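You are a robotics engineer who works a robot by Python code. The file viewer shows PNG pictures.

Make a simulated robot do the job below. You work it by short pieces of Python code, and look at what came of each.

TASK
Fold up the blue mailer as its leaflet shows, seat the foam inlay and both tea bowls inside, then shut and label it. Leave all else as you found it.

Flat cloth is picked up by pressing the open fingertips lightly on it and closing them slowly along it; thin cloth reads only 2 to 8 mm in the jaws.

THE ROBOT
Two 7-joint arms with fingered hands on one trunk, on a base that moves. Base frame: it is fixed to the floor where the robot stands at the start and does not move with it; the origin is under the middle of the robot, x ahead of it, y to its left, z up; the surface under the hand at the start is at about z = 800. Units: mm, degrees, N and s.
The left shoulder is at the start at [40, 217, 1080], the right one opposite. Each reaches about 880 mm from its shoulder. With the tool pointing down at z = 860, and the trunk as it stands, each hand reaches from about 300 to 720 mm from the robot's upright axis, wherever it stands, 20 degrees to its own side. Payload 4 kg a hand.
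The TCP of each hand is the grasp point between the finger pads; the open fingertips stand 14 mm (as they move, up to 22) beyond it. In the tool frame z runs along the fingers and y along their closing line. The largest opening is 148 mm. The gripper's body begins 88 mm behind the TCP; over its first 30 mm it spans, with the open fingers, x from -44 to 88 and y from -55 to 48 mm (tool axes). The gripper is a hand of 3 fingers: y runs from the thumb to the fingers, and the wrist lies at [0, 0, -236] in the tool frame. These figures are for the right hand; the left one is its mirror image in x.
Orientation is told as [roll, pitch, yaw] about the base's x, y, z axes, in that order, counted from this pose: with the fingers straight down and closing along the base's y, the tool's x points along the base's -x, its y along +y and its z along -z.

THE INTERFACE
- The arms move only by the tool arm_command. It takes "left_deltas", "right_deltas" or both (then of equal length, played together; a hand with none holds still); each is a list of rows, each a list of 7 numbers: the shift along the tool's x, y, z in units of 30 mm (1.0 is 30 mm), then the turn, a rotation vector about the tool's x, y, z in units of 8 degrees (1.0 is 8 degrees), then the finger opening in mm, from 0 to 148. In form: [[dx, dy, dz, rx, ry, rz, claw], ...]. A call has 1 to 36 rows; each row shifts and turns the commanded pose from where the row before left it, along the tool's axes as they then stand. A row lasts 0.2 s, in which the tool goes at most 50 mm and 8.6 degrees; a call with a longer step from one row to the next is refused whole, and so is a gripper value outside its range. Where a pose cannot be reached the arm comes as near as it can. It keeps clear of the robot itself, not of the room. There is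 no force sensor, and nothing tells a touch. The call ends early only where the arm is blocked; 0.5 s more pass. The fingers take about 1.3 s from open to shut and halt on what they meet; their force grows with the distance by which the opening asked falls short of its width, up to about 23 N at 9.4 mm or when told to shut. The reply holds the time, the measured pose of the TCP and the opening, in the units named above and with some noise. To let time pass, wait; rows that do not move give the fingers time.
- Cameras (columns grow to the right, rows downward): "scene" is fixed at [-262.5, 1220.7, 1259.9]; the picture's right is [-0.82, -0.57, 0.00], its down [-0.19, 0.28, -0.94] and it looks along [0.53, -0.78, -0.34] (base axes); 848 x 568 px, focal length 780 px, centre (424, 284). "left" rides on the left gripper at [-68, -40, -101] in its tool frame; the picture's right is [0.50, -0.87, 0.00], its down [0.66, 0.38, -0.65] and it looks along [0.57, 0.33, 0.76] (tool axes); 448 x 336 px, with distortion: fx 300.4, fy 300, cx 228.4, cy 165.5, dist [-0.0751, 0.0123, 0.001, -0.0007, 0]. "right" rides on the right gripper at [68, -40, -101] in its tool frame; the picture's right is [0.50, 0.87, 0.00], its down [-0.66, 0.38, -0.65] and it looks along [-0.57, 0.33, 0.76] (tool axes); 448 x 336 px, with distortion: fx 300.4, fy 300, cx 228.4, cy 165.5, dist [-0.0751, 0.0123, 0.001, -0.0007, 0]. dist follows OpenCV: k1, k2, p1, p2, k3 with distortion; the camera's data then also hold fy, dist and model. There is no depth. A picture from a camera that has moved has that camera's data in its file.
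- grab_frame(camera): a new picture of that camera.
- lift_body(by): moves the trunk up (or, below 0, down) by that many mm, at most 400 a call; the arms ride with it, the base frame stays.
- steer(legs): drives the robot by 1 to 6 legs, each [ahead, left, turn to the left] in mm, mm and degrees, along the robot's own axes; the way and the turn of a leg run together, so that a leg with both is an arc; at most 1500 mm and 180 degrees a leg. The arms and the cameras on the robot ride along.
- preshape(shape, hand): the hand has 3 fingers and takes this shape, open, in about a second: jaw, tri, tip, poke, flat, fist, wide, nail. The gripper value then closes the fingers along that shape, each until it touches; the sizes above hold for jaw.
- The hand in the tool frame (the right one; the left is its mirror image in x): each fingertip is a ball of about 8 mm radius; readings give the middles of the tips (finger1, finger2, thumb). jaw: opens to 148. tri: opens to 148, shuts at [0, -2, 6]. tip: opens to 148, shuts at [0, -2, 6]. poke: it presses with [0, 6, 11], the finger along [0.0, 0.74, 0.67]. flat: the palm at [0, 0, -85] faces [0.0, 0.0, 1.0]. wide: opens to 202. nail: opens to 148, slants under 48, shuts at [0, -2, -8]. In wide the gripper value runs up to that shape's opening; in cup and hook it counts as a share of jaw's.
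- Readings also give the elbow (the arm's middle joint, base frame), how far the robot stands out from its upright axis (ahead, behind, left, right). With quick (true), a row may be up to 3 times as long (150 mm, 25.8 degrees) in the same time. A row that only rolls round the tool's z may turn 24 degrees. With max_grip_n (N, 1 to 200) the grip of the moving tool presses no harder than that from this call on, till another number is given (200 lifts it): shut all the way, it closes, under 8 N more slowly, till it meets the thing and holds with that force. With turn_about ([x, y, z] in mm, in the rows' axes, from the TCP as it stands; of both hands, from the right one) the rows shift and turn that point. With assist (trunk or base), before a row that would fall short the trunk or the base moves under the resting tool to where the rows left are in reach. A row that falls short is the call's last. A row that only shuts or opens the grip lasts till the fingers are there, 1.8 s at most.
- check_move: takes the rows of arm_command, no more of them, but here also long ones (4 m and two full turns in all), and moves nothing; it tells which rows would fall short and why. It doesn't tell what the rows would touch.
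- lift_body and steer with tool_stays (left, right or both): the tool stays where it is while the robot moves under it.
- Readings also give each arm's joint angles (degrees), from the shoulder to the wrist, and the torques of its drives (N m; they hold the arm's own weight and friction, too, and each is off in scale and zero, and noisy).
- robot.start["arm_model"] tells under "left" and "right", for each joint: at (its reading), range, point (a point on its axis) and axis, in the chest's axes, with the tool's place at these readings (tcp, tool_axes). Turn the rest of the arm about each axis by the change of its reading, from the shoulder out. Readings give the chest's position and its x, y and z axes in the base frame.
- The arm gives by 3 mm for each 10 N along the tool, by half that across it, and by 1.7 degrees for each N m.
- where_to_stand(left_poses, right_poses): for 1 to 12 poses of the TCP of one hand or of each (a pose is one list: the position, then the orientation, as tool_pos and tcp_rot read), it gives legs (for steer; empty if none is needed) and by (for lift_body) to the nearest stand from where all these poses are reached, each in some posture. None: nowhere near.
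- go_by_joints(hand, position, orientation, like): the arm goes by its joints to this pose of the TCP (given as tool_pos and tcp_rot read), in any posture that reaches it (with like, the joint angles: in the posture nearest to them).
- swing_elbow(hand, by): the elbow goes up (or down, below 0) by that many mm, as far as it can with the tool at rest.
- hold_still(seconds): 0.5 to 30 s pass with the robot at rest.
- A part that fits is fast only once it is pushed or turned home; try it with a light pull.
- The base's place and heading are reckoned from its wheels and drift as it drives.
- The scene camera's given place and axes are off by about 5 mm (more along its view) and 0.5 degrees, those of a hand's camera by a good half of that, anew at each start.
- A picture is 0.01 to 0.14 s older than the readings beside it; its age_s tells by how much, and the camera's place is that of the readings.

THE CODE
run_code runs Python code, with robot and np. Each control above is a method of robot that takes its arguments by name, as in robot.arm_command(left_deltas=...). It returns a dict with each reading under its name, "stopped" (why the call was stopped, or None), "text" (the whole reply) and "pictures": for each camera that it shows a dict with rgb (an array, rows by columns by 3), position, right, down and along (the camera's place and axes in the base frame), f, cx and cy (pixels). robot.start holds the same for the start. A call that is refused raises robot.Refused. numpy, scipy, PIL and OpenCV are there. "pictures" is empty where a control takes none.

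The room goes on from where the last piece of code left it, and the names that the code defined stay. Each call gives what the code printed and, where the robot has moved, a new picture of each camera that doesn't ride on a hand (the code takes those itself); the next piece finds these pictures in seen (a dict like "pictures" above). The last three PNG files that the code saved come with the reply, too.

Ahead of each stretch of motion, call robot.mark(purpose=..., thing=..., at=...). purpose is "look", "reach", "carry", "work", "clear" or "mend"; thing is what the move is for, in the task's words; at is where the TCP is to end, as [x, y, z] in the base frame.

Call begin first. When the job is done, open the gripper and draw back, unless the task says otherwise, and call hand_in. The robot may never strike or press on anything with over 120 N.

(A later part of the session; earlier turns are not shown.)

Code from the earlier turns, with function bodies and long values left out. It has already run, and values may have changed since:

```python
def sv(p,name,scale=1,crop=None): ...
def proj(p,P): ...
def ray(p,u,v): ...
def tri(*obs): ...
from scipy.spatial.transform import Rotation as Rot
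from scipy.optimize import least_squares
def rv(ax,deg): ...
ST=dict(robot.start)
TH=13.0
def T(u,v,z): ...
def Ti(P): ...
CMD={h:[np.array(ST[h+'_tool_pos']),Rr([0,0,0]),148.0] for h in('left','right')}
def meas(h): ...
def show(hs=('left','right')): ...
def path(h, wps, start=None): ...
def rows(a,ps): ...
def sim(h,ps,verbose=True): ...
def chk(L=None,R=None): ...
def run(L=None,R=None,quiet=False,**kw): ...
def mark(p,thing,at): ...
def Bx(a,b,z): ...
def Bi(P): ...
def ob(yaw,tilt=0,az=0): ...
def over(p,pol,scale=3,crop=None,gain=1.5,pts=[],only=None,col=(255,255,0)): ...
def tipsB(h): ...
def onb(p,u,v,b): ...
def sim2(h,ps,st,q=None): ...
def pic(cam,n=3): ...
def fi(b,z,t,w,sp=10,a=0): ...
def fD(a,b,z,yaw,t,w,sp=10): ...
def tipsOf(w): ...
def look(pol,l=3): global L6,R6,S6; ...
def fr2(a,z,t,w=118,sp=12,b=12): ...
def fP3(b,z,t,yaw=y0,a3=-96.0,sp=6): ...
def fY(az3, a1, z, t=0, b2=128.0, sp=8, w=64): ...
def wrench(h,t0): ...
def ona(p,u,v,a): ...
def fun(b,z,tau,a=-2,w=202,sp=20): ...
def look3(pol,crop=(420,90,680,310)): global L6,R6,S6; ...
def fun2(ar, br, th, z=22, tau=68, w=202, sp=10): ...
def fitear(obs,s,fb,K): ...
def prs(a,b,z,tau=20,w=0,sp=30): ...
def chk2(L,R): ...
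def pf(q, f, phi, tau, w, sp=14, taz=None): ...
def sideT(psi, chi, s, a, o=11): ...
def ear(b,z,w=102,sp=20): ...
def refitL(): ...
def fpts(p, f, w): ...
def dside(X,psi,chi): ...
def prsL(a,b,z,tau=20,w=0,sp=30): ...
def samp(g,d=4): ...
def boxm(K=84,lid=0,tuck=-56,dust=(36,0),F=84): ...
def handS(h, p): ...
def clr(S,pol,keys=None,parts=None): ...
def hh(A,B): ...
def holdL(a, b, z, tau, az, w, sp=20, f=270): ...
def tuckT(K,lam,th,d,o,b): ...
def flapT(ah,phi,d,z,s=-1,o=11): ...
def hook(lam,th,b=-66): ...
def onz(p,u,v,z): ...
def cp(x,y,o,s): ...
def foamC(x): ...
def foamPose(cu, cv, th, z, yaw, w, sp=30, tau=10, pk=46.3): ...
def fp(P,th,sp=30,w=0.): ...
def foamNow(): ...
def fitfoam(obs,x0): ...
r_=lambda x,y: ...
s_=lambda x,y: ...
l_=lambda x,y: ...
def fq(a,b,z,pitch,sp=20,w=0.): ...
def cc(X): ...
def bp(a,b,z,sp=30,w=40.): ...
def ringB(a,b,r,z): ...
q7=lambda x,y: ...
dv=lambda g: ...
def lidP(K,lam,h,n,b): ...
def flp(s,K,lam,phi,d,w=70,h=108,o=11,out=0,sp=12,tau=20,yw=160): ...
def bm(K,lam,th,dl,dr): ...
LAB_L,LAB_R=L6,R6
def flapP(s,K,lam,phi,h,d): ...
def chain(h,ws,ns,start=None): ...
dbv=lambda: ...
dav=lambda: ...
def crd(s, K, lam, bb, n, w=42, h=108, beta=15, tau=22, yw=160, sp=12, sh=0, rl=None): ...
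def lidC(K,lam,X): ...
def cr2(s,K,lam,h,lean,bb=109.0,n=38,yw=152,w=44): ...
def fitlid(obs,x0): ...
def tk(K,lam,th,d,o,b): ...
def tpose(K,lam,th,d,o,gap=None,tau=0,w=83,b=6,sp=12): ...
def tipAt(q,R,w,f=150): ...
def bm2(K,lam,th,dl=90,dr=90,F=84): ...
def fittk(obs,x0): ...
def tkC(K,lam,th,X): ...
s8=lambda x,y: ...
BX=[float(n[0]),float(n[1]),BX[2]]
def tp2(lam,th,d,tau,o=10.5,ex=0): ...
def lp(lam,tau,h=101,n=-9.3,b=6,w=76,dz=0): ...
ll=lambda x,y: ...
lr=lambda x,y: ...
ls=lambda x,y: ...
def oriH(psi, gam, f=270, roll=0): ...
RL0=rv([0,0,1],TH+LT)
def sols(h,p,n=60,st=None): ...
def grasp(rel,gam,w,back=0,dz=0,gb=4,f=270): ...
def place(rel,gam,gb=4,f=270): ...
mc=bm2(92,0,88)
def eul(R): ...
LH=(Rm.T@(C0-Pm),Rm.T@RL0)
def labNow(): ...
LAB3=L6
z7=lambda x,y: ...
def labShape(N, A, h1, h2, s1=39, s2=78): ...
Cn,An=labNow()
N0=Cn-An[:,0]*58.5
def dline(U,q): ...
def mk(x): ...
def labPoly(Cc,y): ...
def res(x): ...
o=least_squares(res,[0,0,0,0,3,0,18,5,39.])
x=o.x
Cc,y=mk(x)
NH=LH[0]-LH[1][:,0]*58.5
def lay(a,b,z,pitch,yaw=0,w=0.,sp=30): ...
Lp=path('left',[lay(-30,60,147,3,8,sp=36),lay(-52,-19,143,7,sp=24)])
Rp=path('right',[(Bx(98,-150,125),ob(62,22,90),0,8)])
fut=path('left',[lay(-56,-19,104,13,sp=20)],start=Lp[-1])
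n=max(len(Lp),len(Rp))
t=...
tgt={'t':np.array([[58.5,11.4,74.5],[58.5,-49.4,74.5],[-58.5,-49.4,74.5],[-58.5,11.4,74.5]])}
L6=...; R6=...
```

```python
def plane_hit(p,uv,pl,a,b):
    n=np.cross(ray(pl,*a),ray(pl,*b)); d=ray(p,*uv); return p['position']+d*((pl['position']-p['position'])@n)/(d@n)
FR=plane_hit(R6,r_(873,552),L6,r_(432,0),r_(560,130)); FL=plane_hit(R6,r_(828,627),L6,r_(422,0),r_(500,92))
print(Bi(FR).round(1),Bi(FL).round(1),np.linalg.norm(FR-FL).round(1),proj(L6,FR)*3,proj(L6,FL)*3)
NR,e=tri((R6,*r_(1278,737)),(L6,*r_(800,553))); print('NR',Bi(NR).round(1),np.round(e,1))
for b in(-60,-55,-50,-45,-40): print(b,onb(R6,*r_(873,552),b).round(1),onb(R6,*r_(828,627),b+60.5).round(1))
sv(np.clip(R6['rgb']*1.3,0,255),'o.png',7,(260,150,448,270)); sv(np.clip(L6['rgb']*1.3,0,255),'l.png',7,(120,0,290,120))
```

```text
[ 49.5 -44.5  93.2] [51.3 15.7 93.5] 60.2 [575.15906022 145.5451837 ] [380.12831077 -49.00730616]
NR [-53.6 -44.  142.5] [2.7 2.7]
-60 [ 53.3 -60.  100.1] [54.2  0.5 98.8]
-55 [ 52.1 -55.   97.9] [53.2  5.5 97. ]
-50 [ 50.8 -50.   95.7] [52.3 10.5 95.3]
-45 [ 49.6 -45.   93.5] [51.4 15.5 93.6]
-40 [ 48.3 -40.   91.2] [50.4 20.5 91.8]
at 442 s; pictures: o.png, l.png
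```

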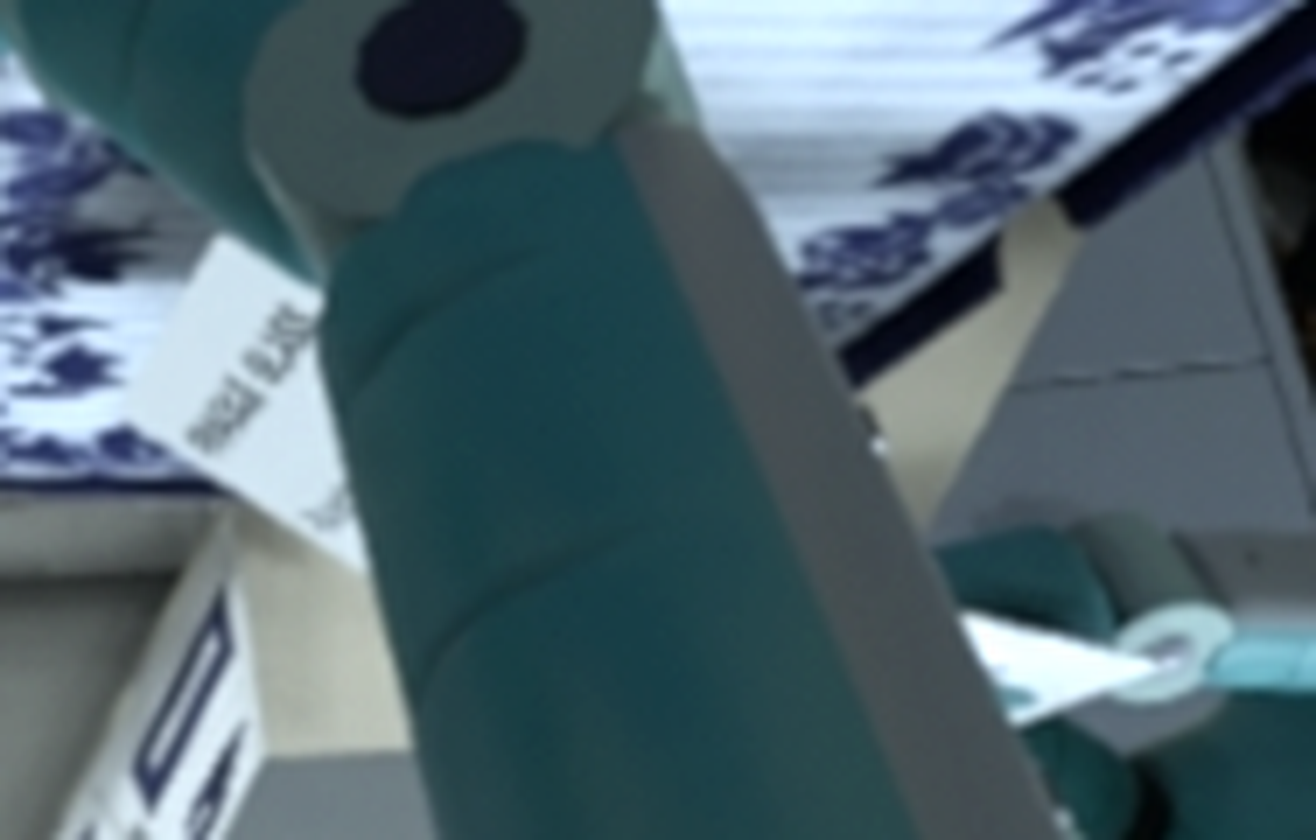

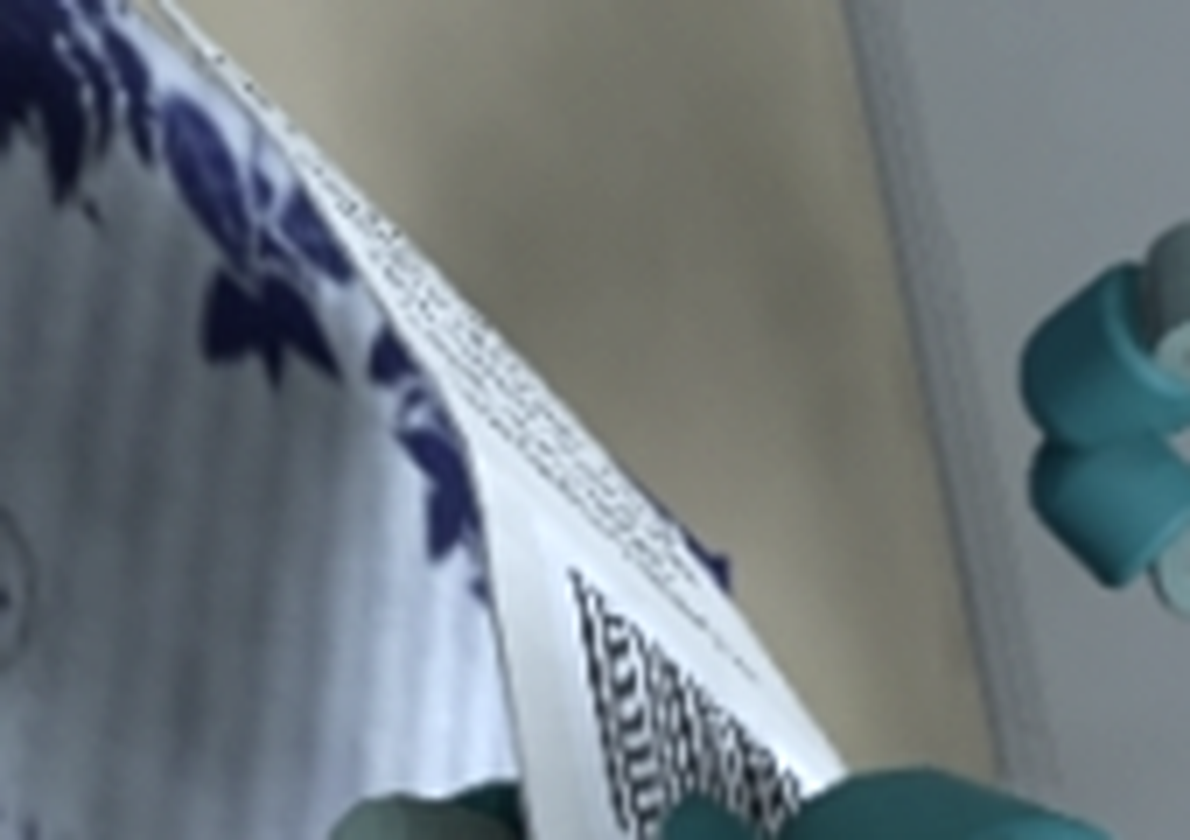

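```python
print(Bi(onz(R6,*r_(1278,737),943)).round(1))
ws=[lay(-45,-23,131,7,1),lay(-44.5,-23,124,7,1),lay(-49,-23,115,10.5,1),lay(-52.5,-23,107,14,1)]
Lp=chain('left',ws,[2,1,2,2]); print(clr(handS('left',Lp[-1]),mc,keys=('lid','front'))); chk(L=Lp)
mark('carry','label',Lp[-1][0]); run(L=Lp)
L6=pic('left',4);S6=pic('scene',4);R6=pic('right',4)
sv(over(L6,{**tgt,'lid':mc['lid']},scale=3,gain=1.2,col=(255,0,0)),'l.png'); sv(over(R6,{**tgt,'lid':mc['lid']},scale=6,gain=1.2,col=(255,0,0),crop=(228,100,448,260)),'o.png')
```

```text
[-45.6 -51.2 143. ]
{'front': (10, '150'), 'lid': (6, '150')}
left 7 rows; ik err 0.3 elbow v 154.0 157.0 z 983.0 end [436. 157. 983.] q [  75.   10.  -97.  133.   43. -118.  -44.]
   every row is in reach
>> ["left joints allow a turn about the tool's z of: [150.0, -130.0]"]
left uvz [ 376.4 -195.2  903.8] err [-1.1  0.8 -0.2] rot err [ 0.1  0.3 -0.2] w 0.0 elbow [434. 158. 982.]
   q [75.0, 9.9, -97.4, 134.1, 43.8, -120.0, -43.2] tq [15.79, -0.76, 7.23, 2.08, -0.56, -0.58, 0.02]
   tips [[382.5, -195.1, 896.1], [373.5, -202.3, 899.1], [382.0, -200.7, 908.2]]
at 443 s; pictures: scene, l.png, o.png
```

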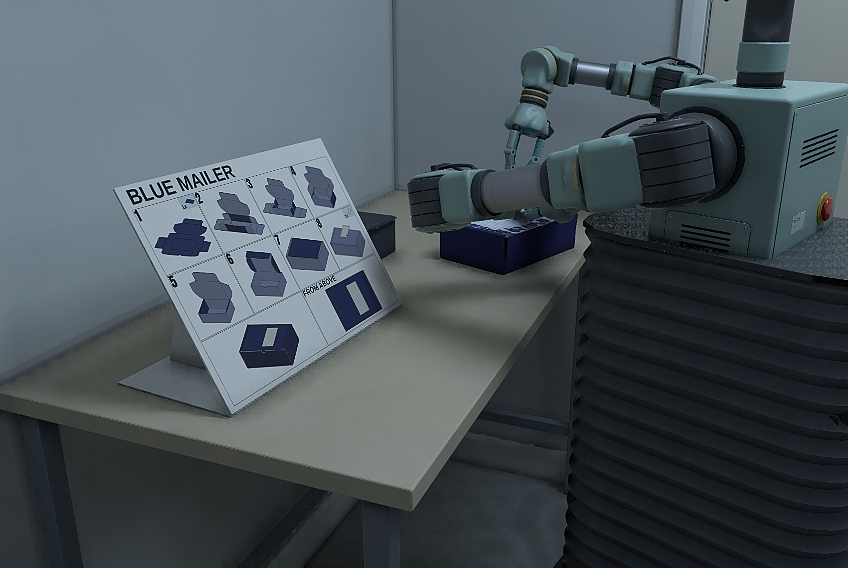

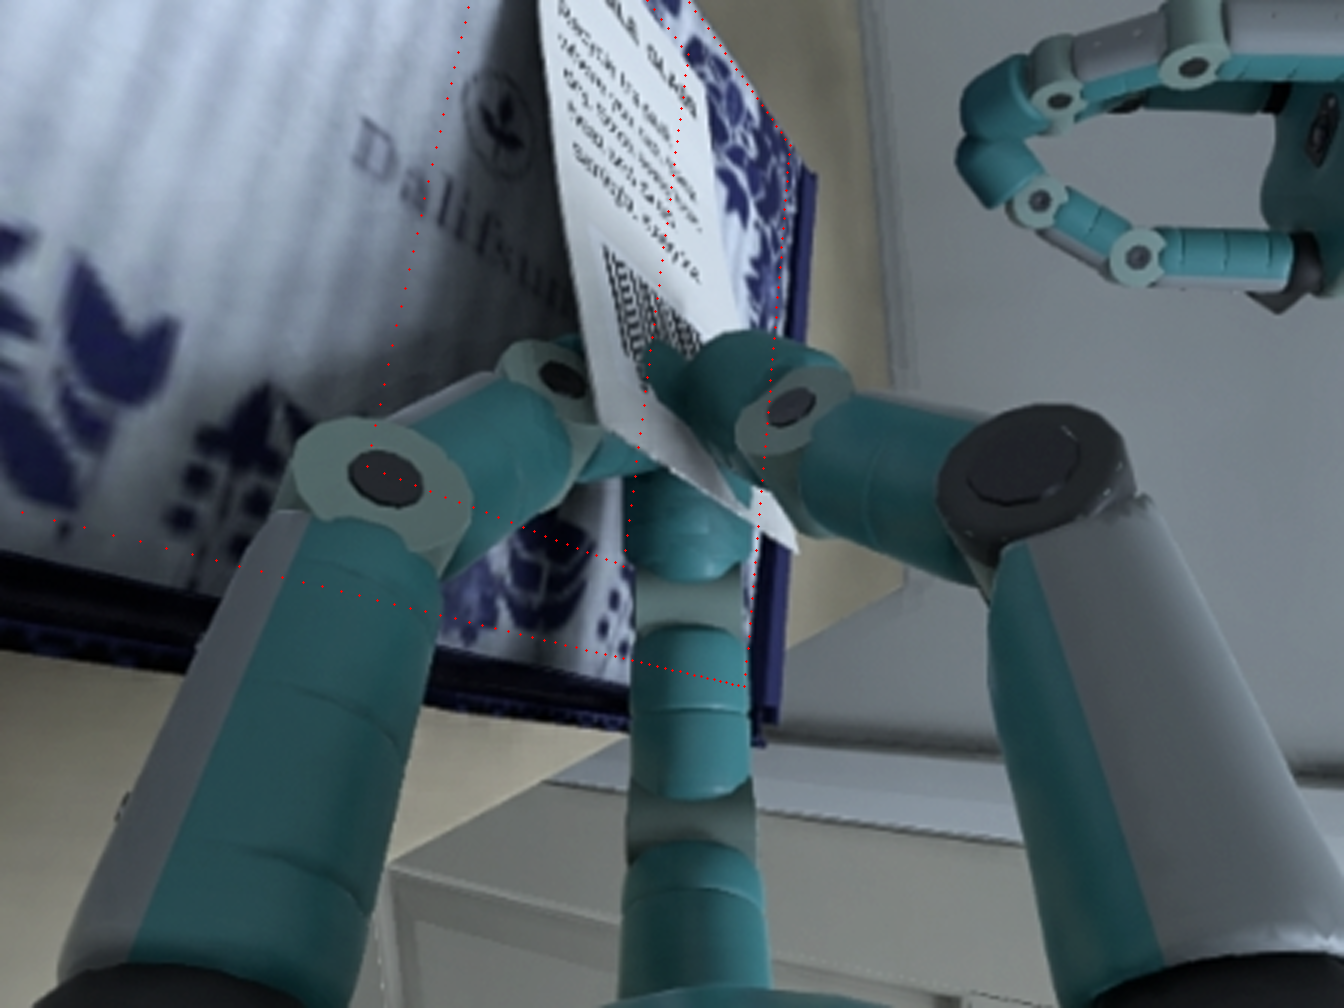

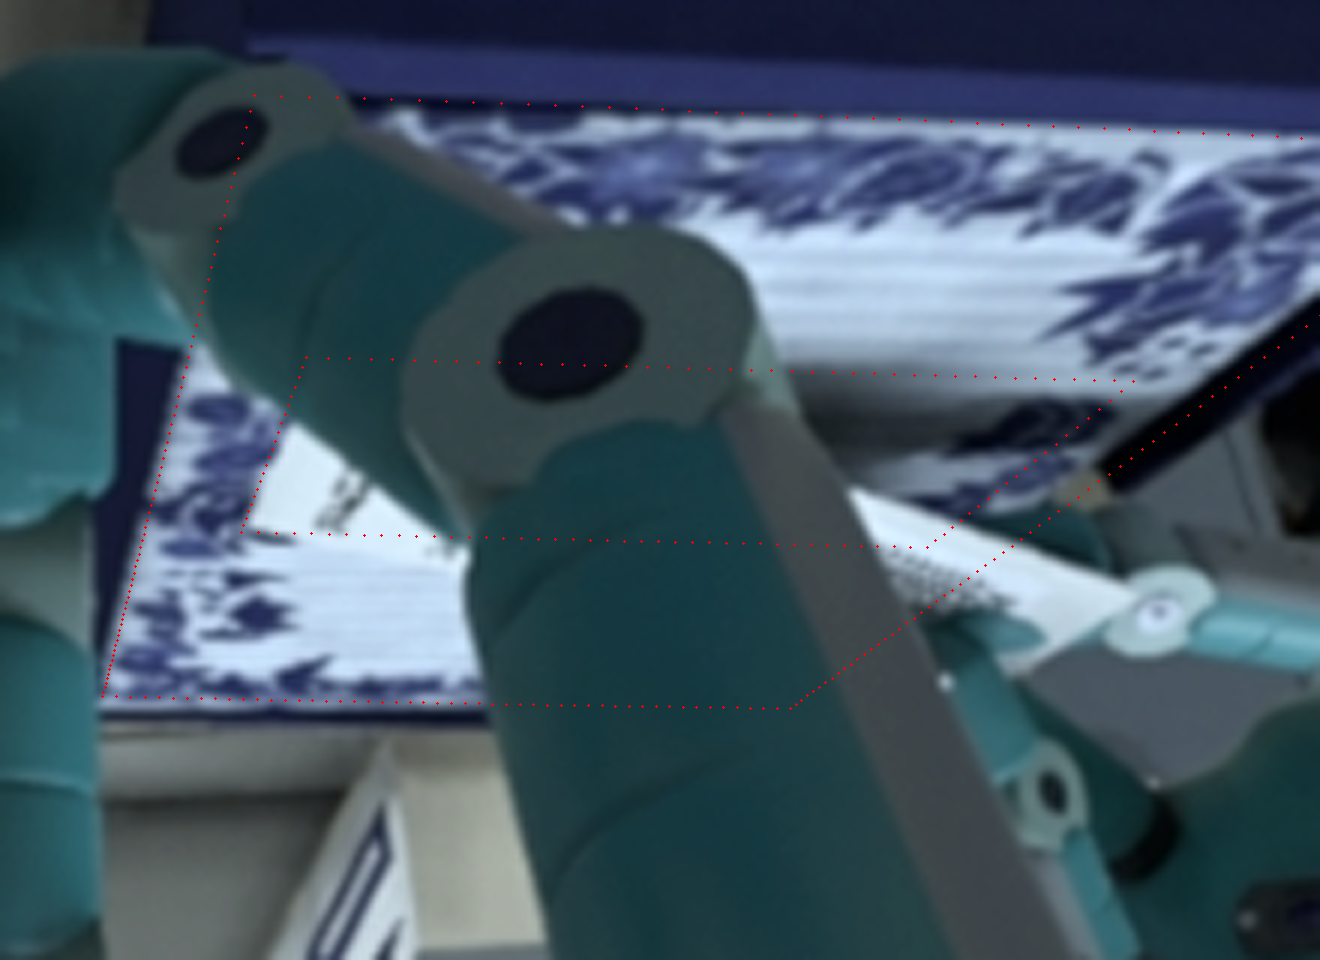

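```python
r6=lambda x,y:cp(x,y,(228,100),6)
print(Bi(onz(R6,*r6(250,530),874.7)).round(1),Bi(onz(R6,*r6(292,422),874.7)).round(1),Bi(onz(R6,*r6(1140,600),906.5)).round(1),Bi(onz(L6,*r_(705,85),874.7)).round(1))
Rp=path('right',[(Bx(62,-70,118),ob(76,10,90),0,32),(Bx(43,-20,102),ob(86,2,90),0,20),(Bx(42,-19.5,91),ob(90),0,8),(Bx(42,-19.5,86.5),ob(90),0,5)])
print([hh(handS('left',CMD['left']),handS('right',p))[0] for p in Rp]); chk(R=Rp)
tr=np.array(ST['right_joint torques'])
mark('work','label',Rp[-1][0]); run(R=Rp+[Rp[-1]]*2); print([Bi(t).round(1) for t in tipsB('right')])
L6=pic('left',4);R6=pic('right',4)
sv(over(L6,{**tgt},scale=2,gain=1.2,col=(255,0,0)),'l.png'); sv(over(R6,{**tgt,'lid':mc['lid']},scale=3,gain=1.2,col=(255,0,0)),'o.png')
```

```text
[57.8  8.9 74.7] [ 57.7 -31.   74.7] [-50.4 -48.8 106.5] [ 56.1 -56.7  74.7]
[131, 105, 81, 69, 60, 51, 51, 51, 50]
right 9 rows; ik err 0.1 elbow v -455.0 -389.0 z 1114.0 end [ 232. -389. 1132.] q [  99.   22.  -98.   84. -114.  105.   28.]
   every row is in reach
>> ["right joints allow a turn about the tool's z of: [170.0, -200.0]"]
right uvz [ 463.4 -228.   890.9] err [2.  1.7 4.4] rot err [ 0.2 -0.2 -0.1] w 0.2 elbow [ 232. -388. 1136.]
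   q [99.9, 22.8, -97.3, 85.1, -114.0, 105.4, 28.7] tq [14.88, -0.79, 4.83, -0.14, -0.01, 0.07, -0.39]
   tips [[458.6, -231.6, 884.8], [462.1, -221.4, 883.9], [469.1, -230.3, 885.2]]
[array([ 40.1, -22.3,  84.8]), array([ 39.8, -11.5,  83.9]), array([ 49.4, -17.4,  85.2])]
at 446 s; pictures: scene, l.png, o.png
```

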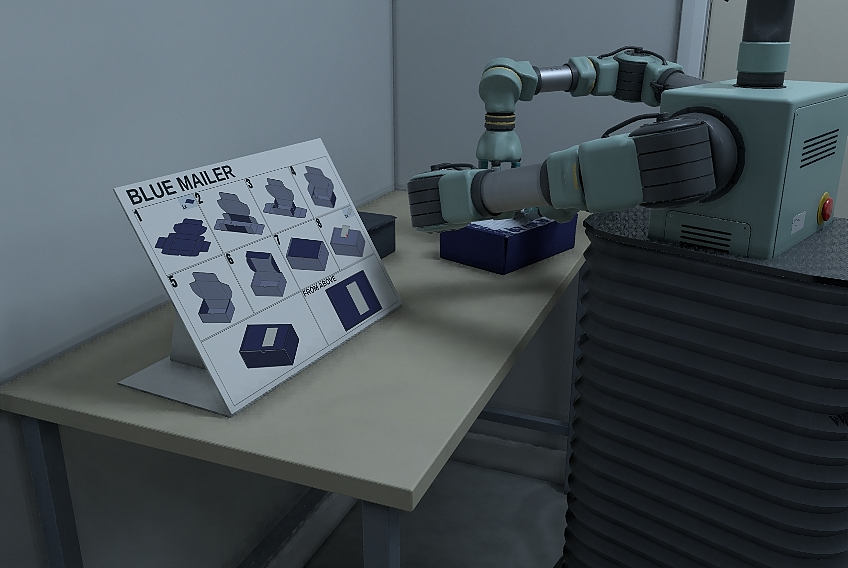

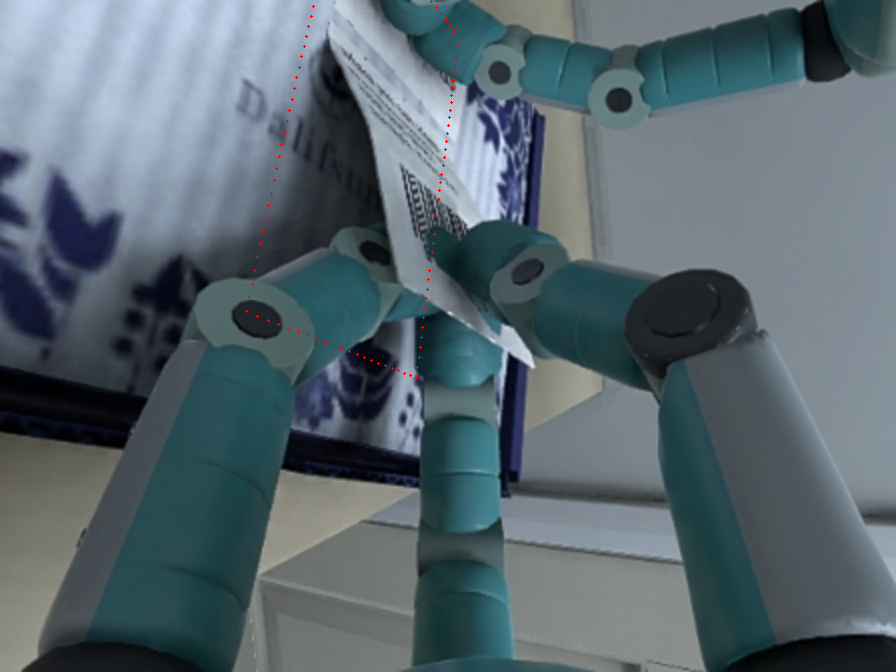

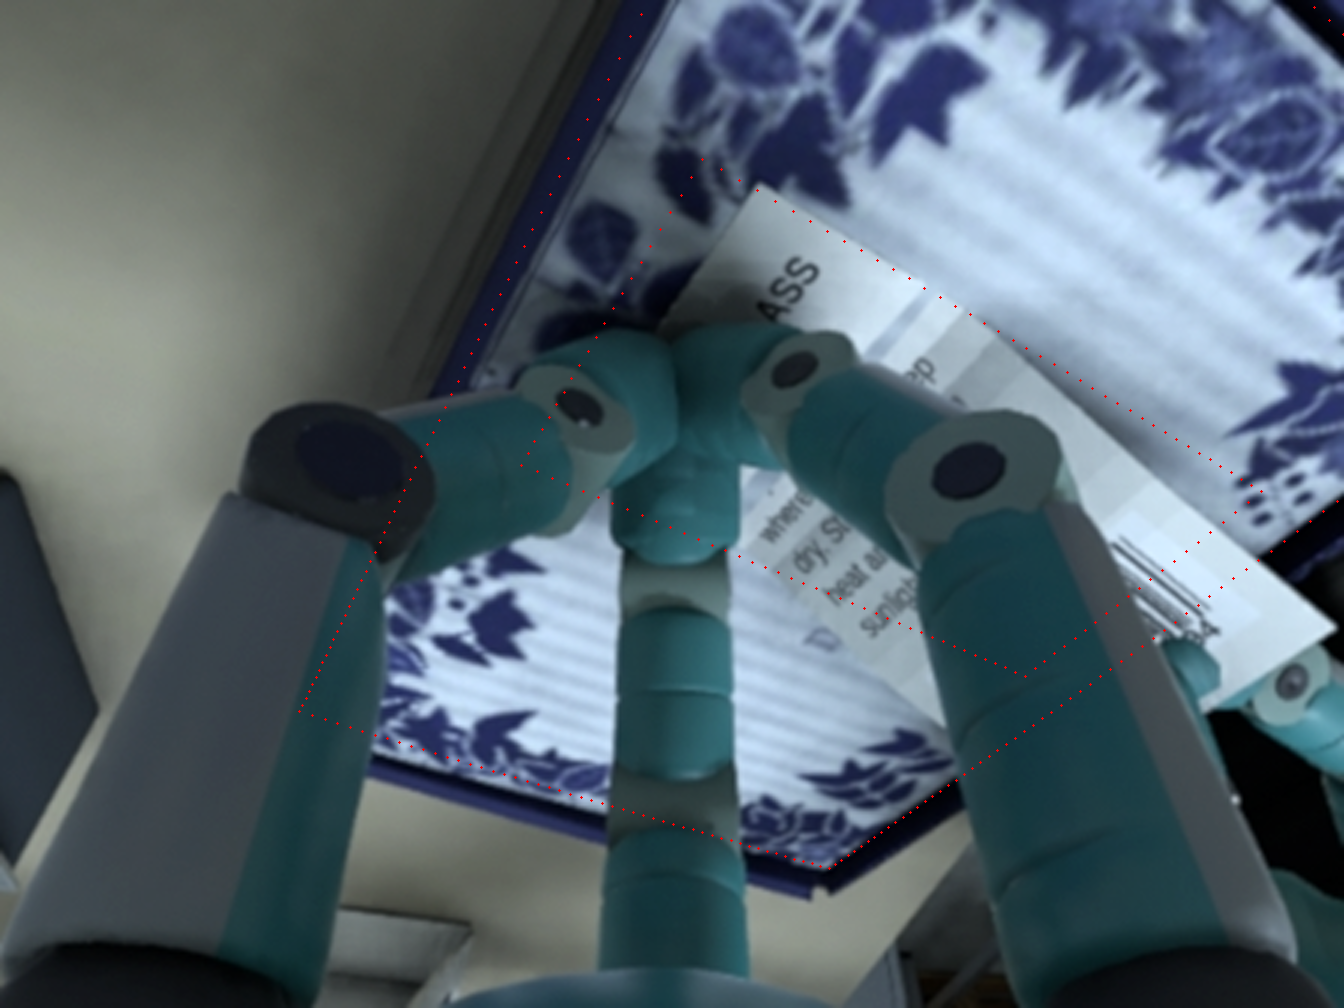

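```python
for nm,q,z in(('FR',(757,185),874.7),('right edge',(960,305),874.7),('far edge',(670,315),874.7),('lid back',(680,0),874.4),('lid back',(470,380),874.4),('lid front',(960,780),874.4),('lid FL',(833,868),874.4),('lid left',(400,745),874.4),('lid right',(1300,12),874.4)):
    print(nm,Bi(onz(R6,*r_(*q),z)).round(1))
sv(np.clip(R6['rgb']*1.3,0,255),'o.png',7,(140,0,330,140))
```

```text
FR [ 50.5 -50.2  74.7]
right edge [ 14.5 -50.   74.7]
far edge [ 50.9 -26.8  74.7]
lid back [ 71.  -65.   74.4]
lid back [72.7 -0.7 74.4]
lid front [-73.7  49.9  74.4]
lid FL [-73.4 102.3  74.4]
lid left [ 50.4 104.1  74.4]
lid right [   4.6 -103.9   74.4]
at 446 s; pictures: o.png
```

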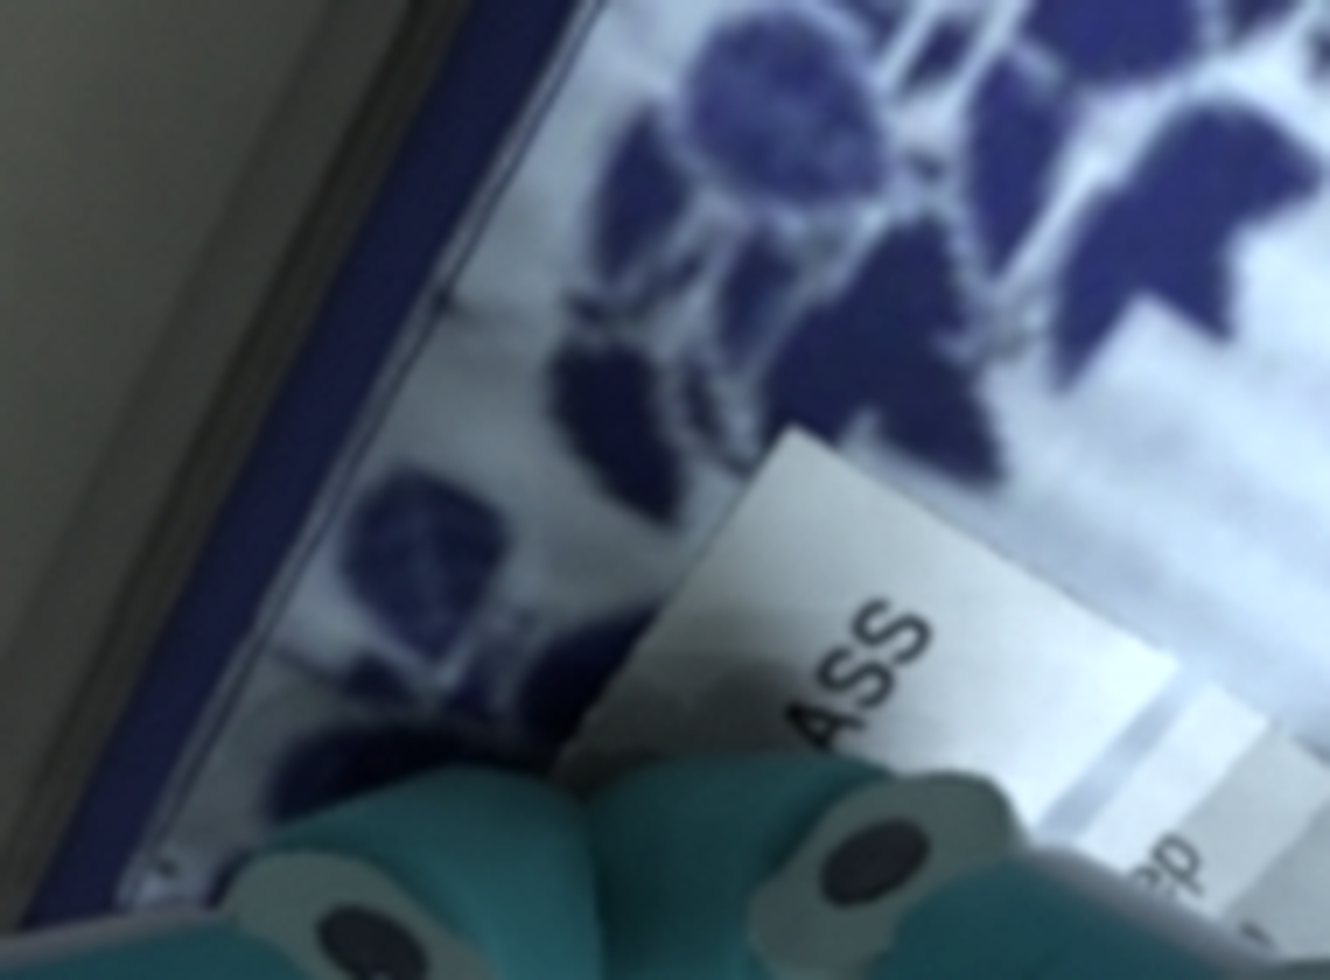

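```python
PL,RL,_=CMD['left']
Lp=[[PL,RL,24.]]+path('left',[(PL-dav()*27+[0,0,-1],RL,24,10),(PL-dav()*30+dbv()*25+[0,0,32],RL,24,22),(T(425,-70,950),rv([0,0,1],-2)@RL,45,38),(T(520,15,955),rv([0,0,1],-2)@RL,60,38)],start=[PL,RL,24.])
print([hh(handS('left',p),handS('right',CMD['right']))[0] for p in Lp],[min(clr(handS('left',p),mc,keys=('lid','front','out')).values())[0] for p in Lp]); sim2('left',Lp,ST)
t=robot.check_move(left_deltas=rows(CMD['left'],Lp))['text'].split('\n')[0]; print(t)
```

```text
[46, 54, 62, 70, 67, 67, 59, 62, 74, 85, 96, 114, 135, 159] [4, 4, 3, 3, 20, 36, 39, 40, 42, 49, 50, 58, 73, 94]
  left err 28.8 elbow v 147.0 463.0 u 384.0 454.0 z 964.0 qmin [  72.    8.  -98.  133.   32. -132.  -83.] qmax [ 82.  62. -90. 143.  54. -58. -40.]
left hand would fall short: row 7, 8, 9, 10, 11, 12, 13, 14 (row 7: joint 4 at its end (1 is at the shoulder); short by 20.0 mm and 0.0 degrees; another posture of the arm reaches the last pose; with assist the robot looks for a place from which the rows are in reach)
at 446 s; pictures: scene
```

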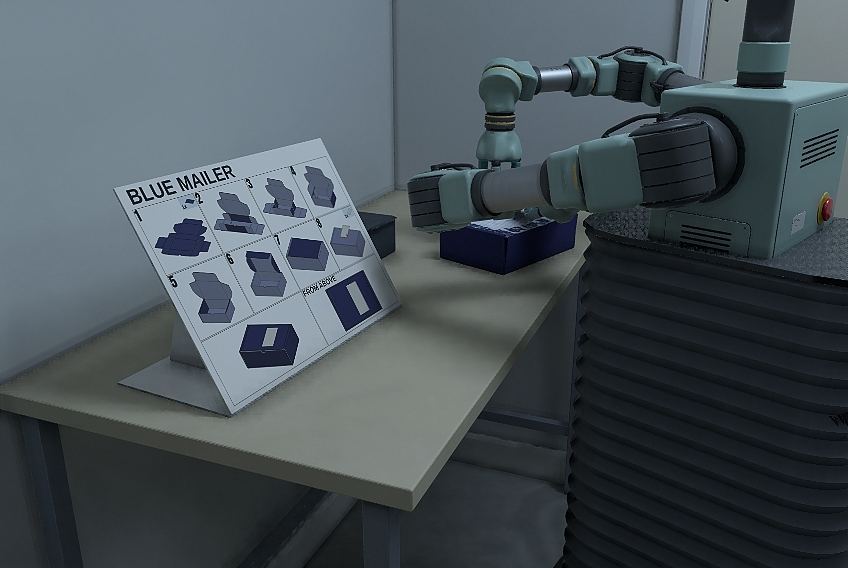

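```python
Lp=[[PL,RL,24.]]+path('left',[(PL-dav()*27+[0,0,-1],RL,24,10),(PL-dav()*30+dbv()*14+[0,0,30],oriH(-42,30),24,22),(T(400,-90,948),oriH(-28,46),45,38),(T(470,0,965),oriH(-22,56),60,38)],start=[PL,RL,24.])
print([hh(handS('left',p),handS('right',CMD['right']))[0] for p in Lp],[min(clr(handS('left',p),mc,keys=('lid','front','out')).values())[0] for p in Lp]); sim2('left',Lp,ST)
t=robot.check_move(left_deltas=rows(CMD['left'],Lp))['text'].split('\n')[0]; print(t)
if t.startswith('every'):
    mark('clear','label',Lp[-1][0]); run(L=Lp)
    S6=pic('scene',4);R6=pic('right',4)
    sv(over(R6,{**tgt,'lid':mc['lid']},scale=3,gain=1.2,col=(255,0,0)),'o.png'); sv(over(S6,tgt,scale=8,gain=1.3,crop=(436,150,596,280),col=(255,0,0)),'s.png')
```

```text
[46, 54, 62, 70, 69, 65, 56, 58, 72, 88, 101, 118, 138] [4, 4, 3, 3, 21, 37, 40, 44, 46, 52, 54, 63, 78]
  left err 0.2 elbow v 120.0 285.0 u 424.0 459.0 z 964.0 qmin [  71.    4.  -98.  131.   42. -156.  -44.] qmax [  87.   31.  -64.  138.  123. -118.  -17.]
every row is in reach
>> ["left joints allow a turn about the tool's z of: [150.0, -220.0]"]
left uvz [470.5  -2.5 963.8] err [ 0.5 -2.5 -1.2] rot err [ 0.   0.1 -0.1] w 59.6 elbow [ 456.  298. 1100.]
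   q [91.8, 32.9, -74.0, 131.9, 115.5, -131.3, -41.8] tq [15.8, 0.25, 6.97, -0.91, -0.35, -0.47, -0.04]
   tips [[471.4, 31.6, 947.9], [446.8, -28.3, 948.8], [502.6, -14.9, 980.6]]
at 451 s; pictures: scene, o.png, s.png
```

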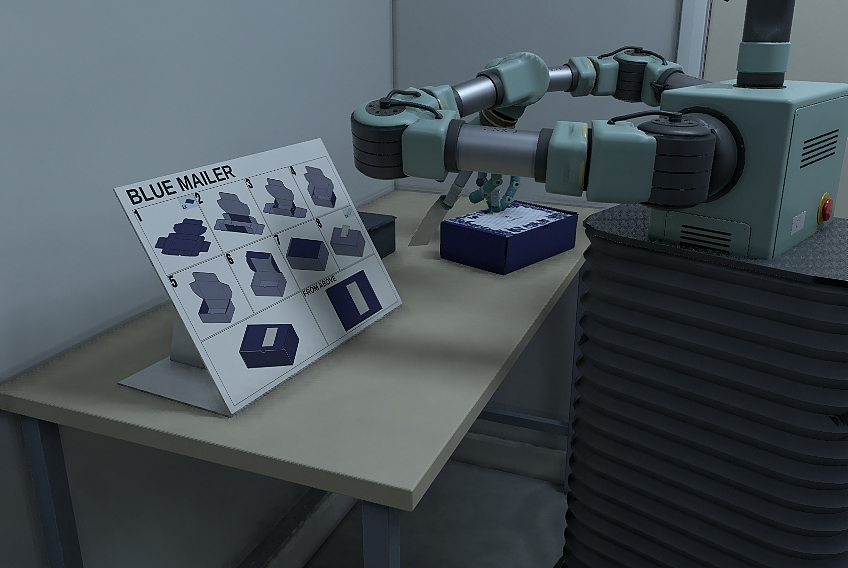

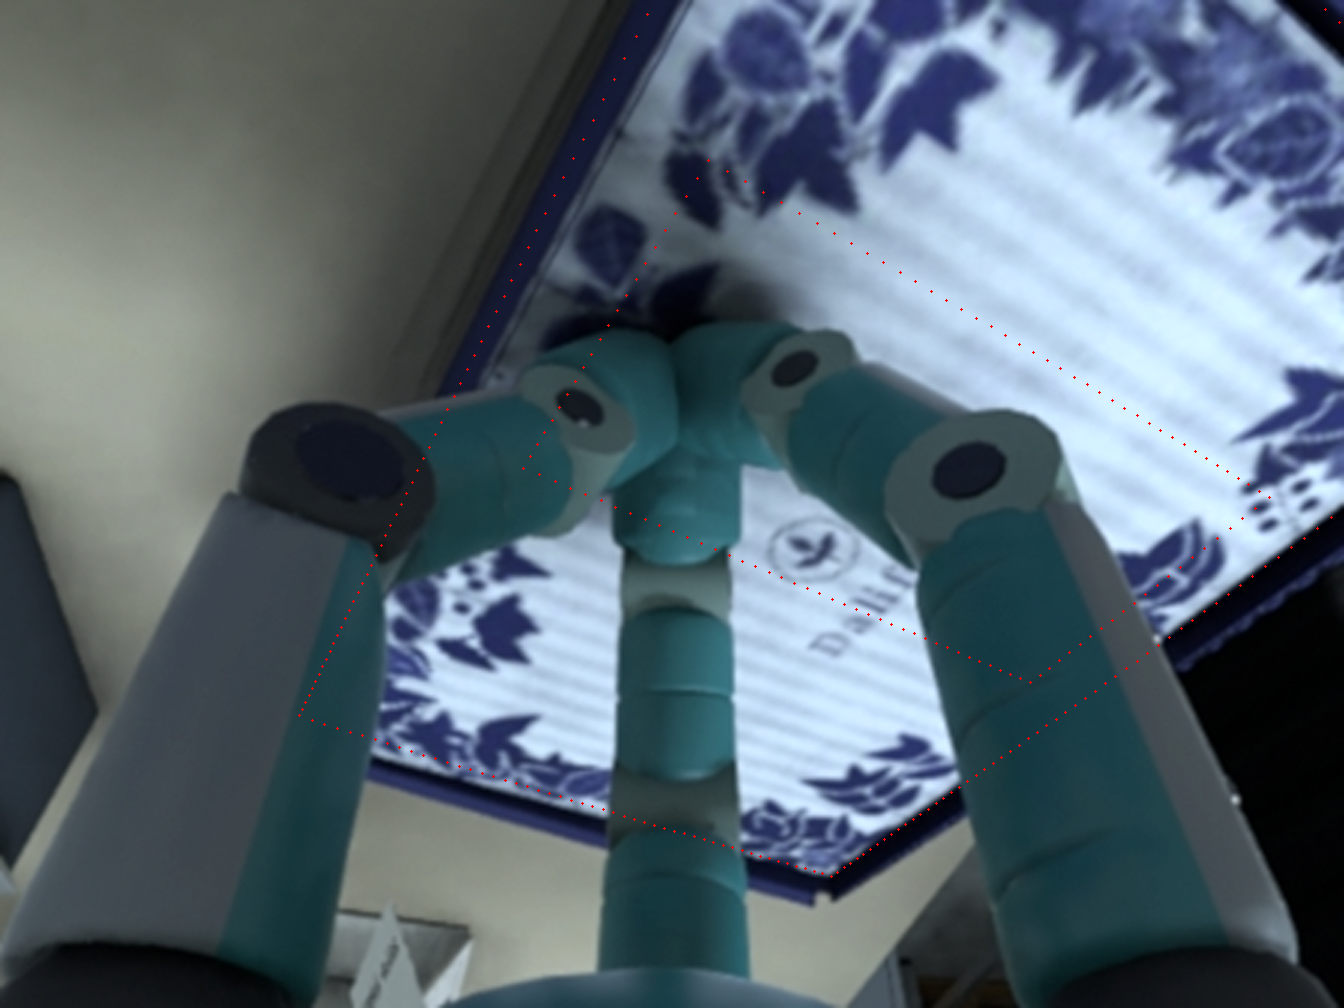

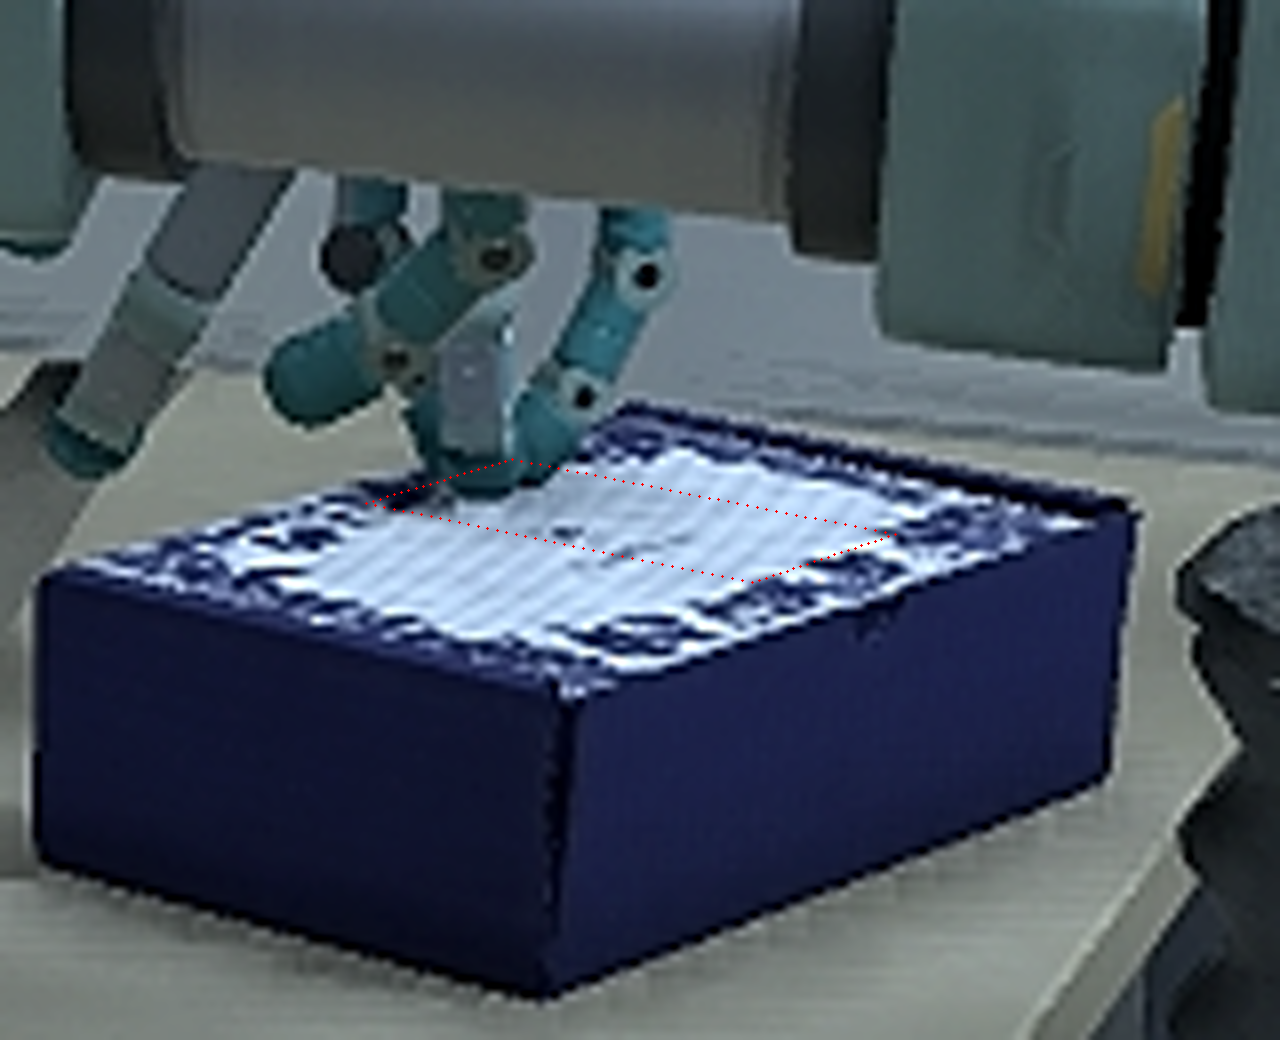

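```python
L6=pic('left',4);S6=pic('scene',6);R6=pic('right',4)
sv(over(L6,{},scale=3,gain=1.3),'l.png'); sv(over(S6,{},scale=8,gain=1.5,crop=(385,150,535,280),pts=tipsB('left')),'s.png'); sv(over(R6,{},scale=8,gain=1.5,crop=(90,270,190,336)),'o.png')
show(); print(ST['left_fingertips'])
```

```text
left uvz [470.5  -2.5 963.8] err [ 0.5 -2.5 -1.2] rot err [ 0.   0.1 -0.1] w 59.6 elbow [ 456.  298. 1100.]
   q [91.8, 32.9, -74.0, 131.9, 115.5, -131.3, -41.8] tq [15.8, 0.25, 6.97, -0.91, -0.35, -0.47, -0.04]
   tips [[471.4, 31.6, 947.9], [446.8, -28.3, 948.8], [502.6, -14.9, 980.6]]
right uvz [ 463.7 -227.6  890.5] err [2.3 2.  4. ] rot err [-0.1 -0.2  0.1] w 0.2 elbow [ 232. -388. 1136.]
   q [99.9, 22.8, -97.4, 85.3, -114.3, 105.3, 28.8] tq [15.94, -1.32, 4.68, -0.13, -0.16, 0.02, -0.29]
   tips [[458.8, -232.2, 883.9], [462.7, -223.5, 884.4], [469.3, -229.9, 884.8]]
[[-31.9, 18.8, 6.5], [32.8, 18.5, 5.6], [-0.6, -37.9, 5.2]]
at 451 s; pictures: l.png, s.png, o.png
```

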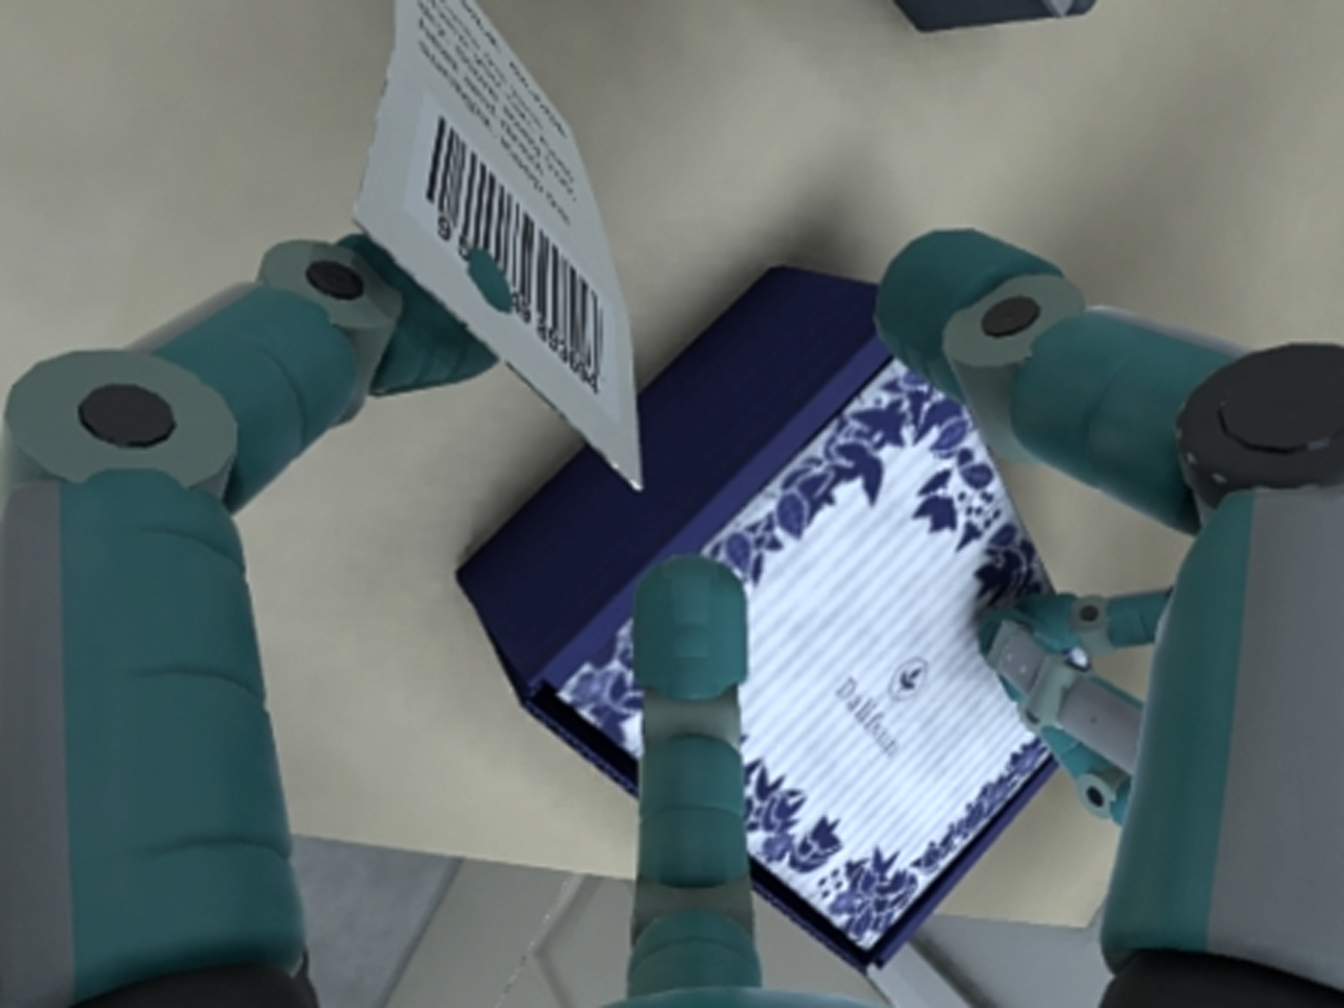

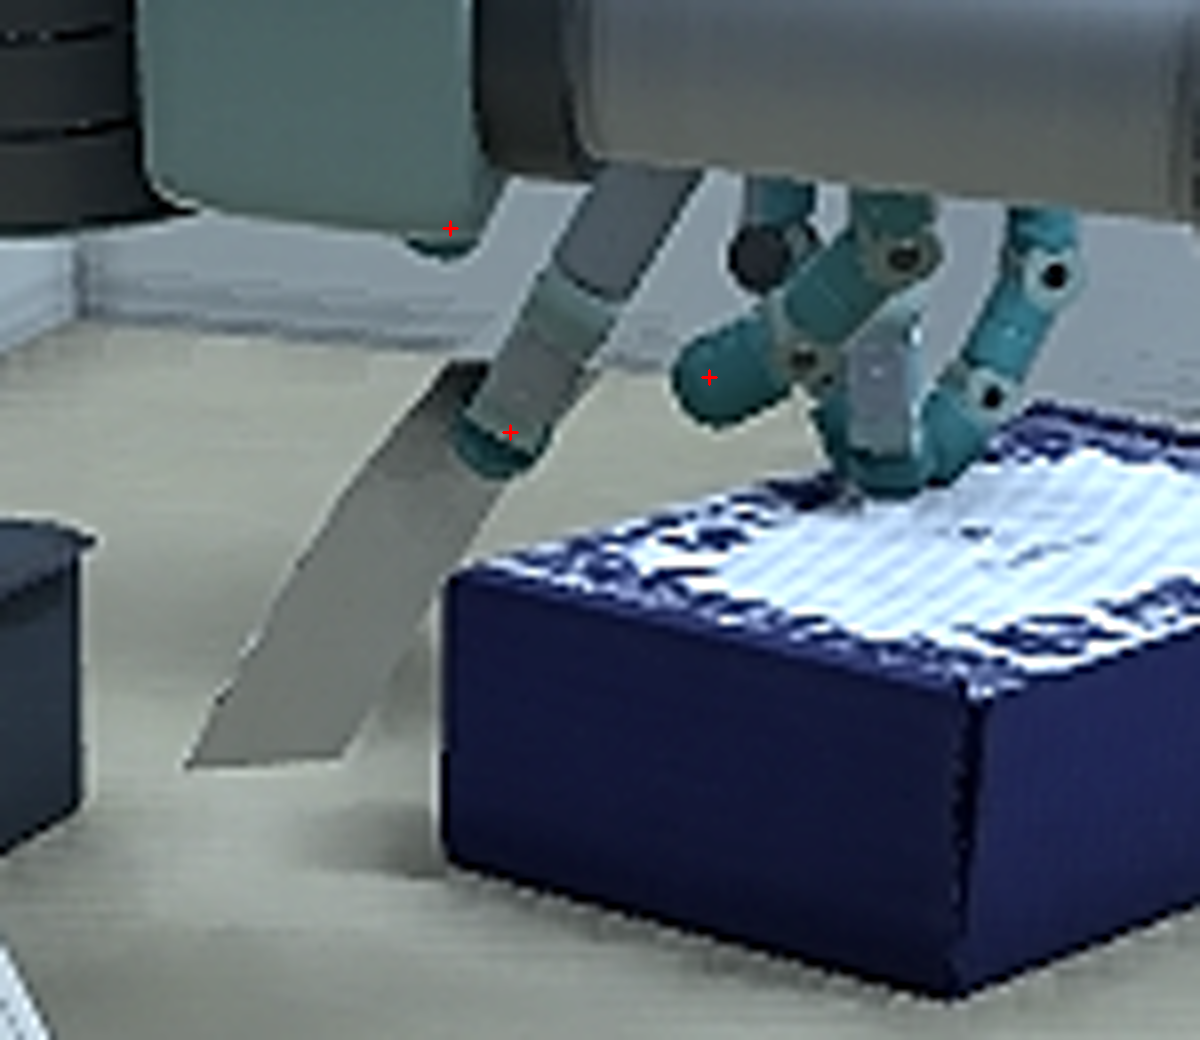

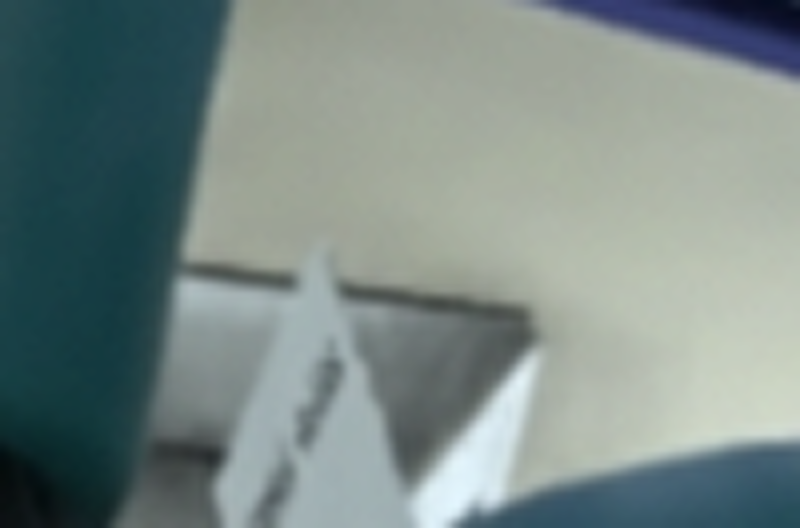

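```python
LAB4=L6; S9=S6; R9=R6
sv(np.clip(LAB4['rgb']*1.4,0,255),'l.png',8,(100,0,235,175))
sv(np.clip(LAB3['rgb']*1.3,0,255),'o.png',10,(175,50,280,190))
lab2=lambda q:(RL0.T@(onz(LAB_L,*ll(*q),875.2)-T(*[669.2-0.6,-62+2.2],875.2)))[:2]+[58.5,0]
for nm,q in(('NR',(128,373)),('bar FL',(637,160)),('bar NL',(478,75)),('bar FR',(425,425)),('bar NR',(285,360)),('9',(437,92)),('left edge',(553,0)),('left edge',(1188,362)),('far',(1188,512)),('near',(348,0))): print(nm,lab2(q).round(1))
```

```text
NR [  0.7 -30.2]
bar FL [35.  19.8]
bar NL [15.9 20. ]
bar FR [ 34.9 -19.2]
bar NR [ 16.  -19.4]
9 [13.3 16.6]
left edge [17.9 29.7]
left edge [98.6 29. ]
far [114.7  15. ]
near [ 0.5 20.7]
at 451 s; pictures: l.png, o.png
```

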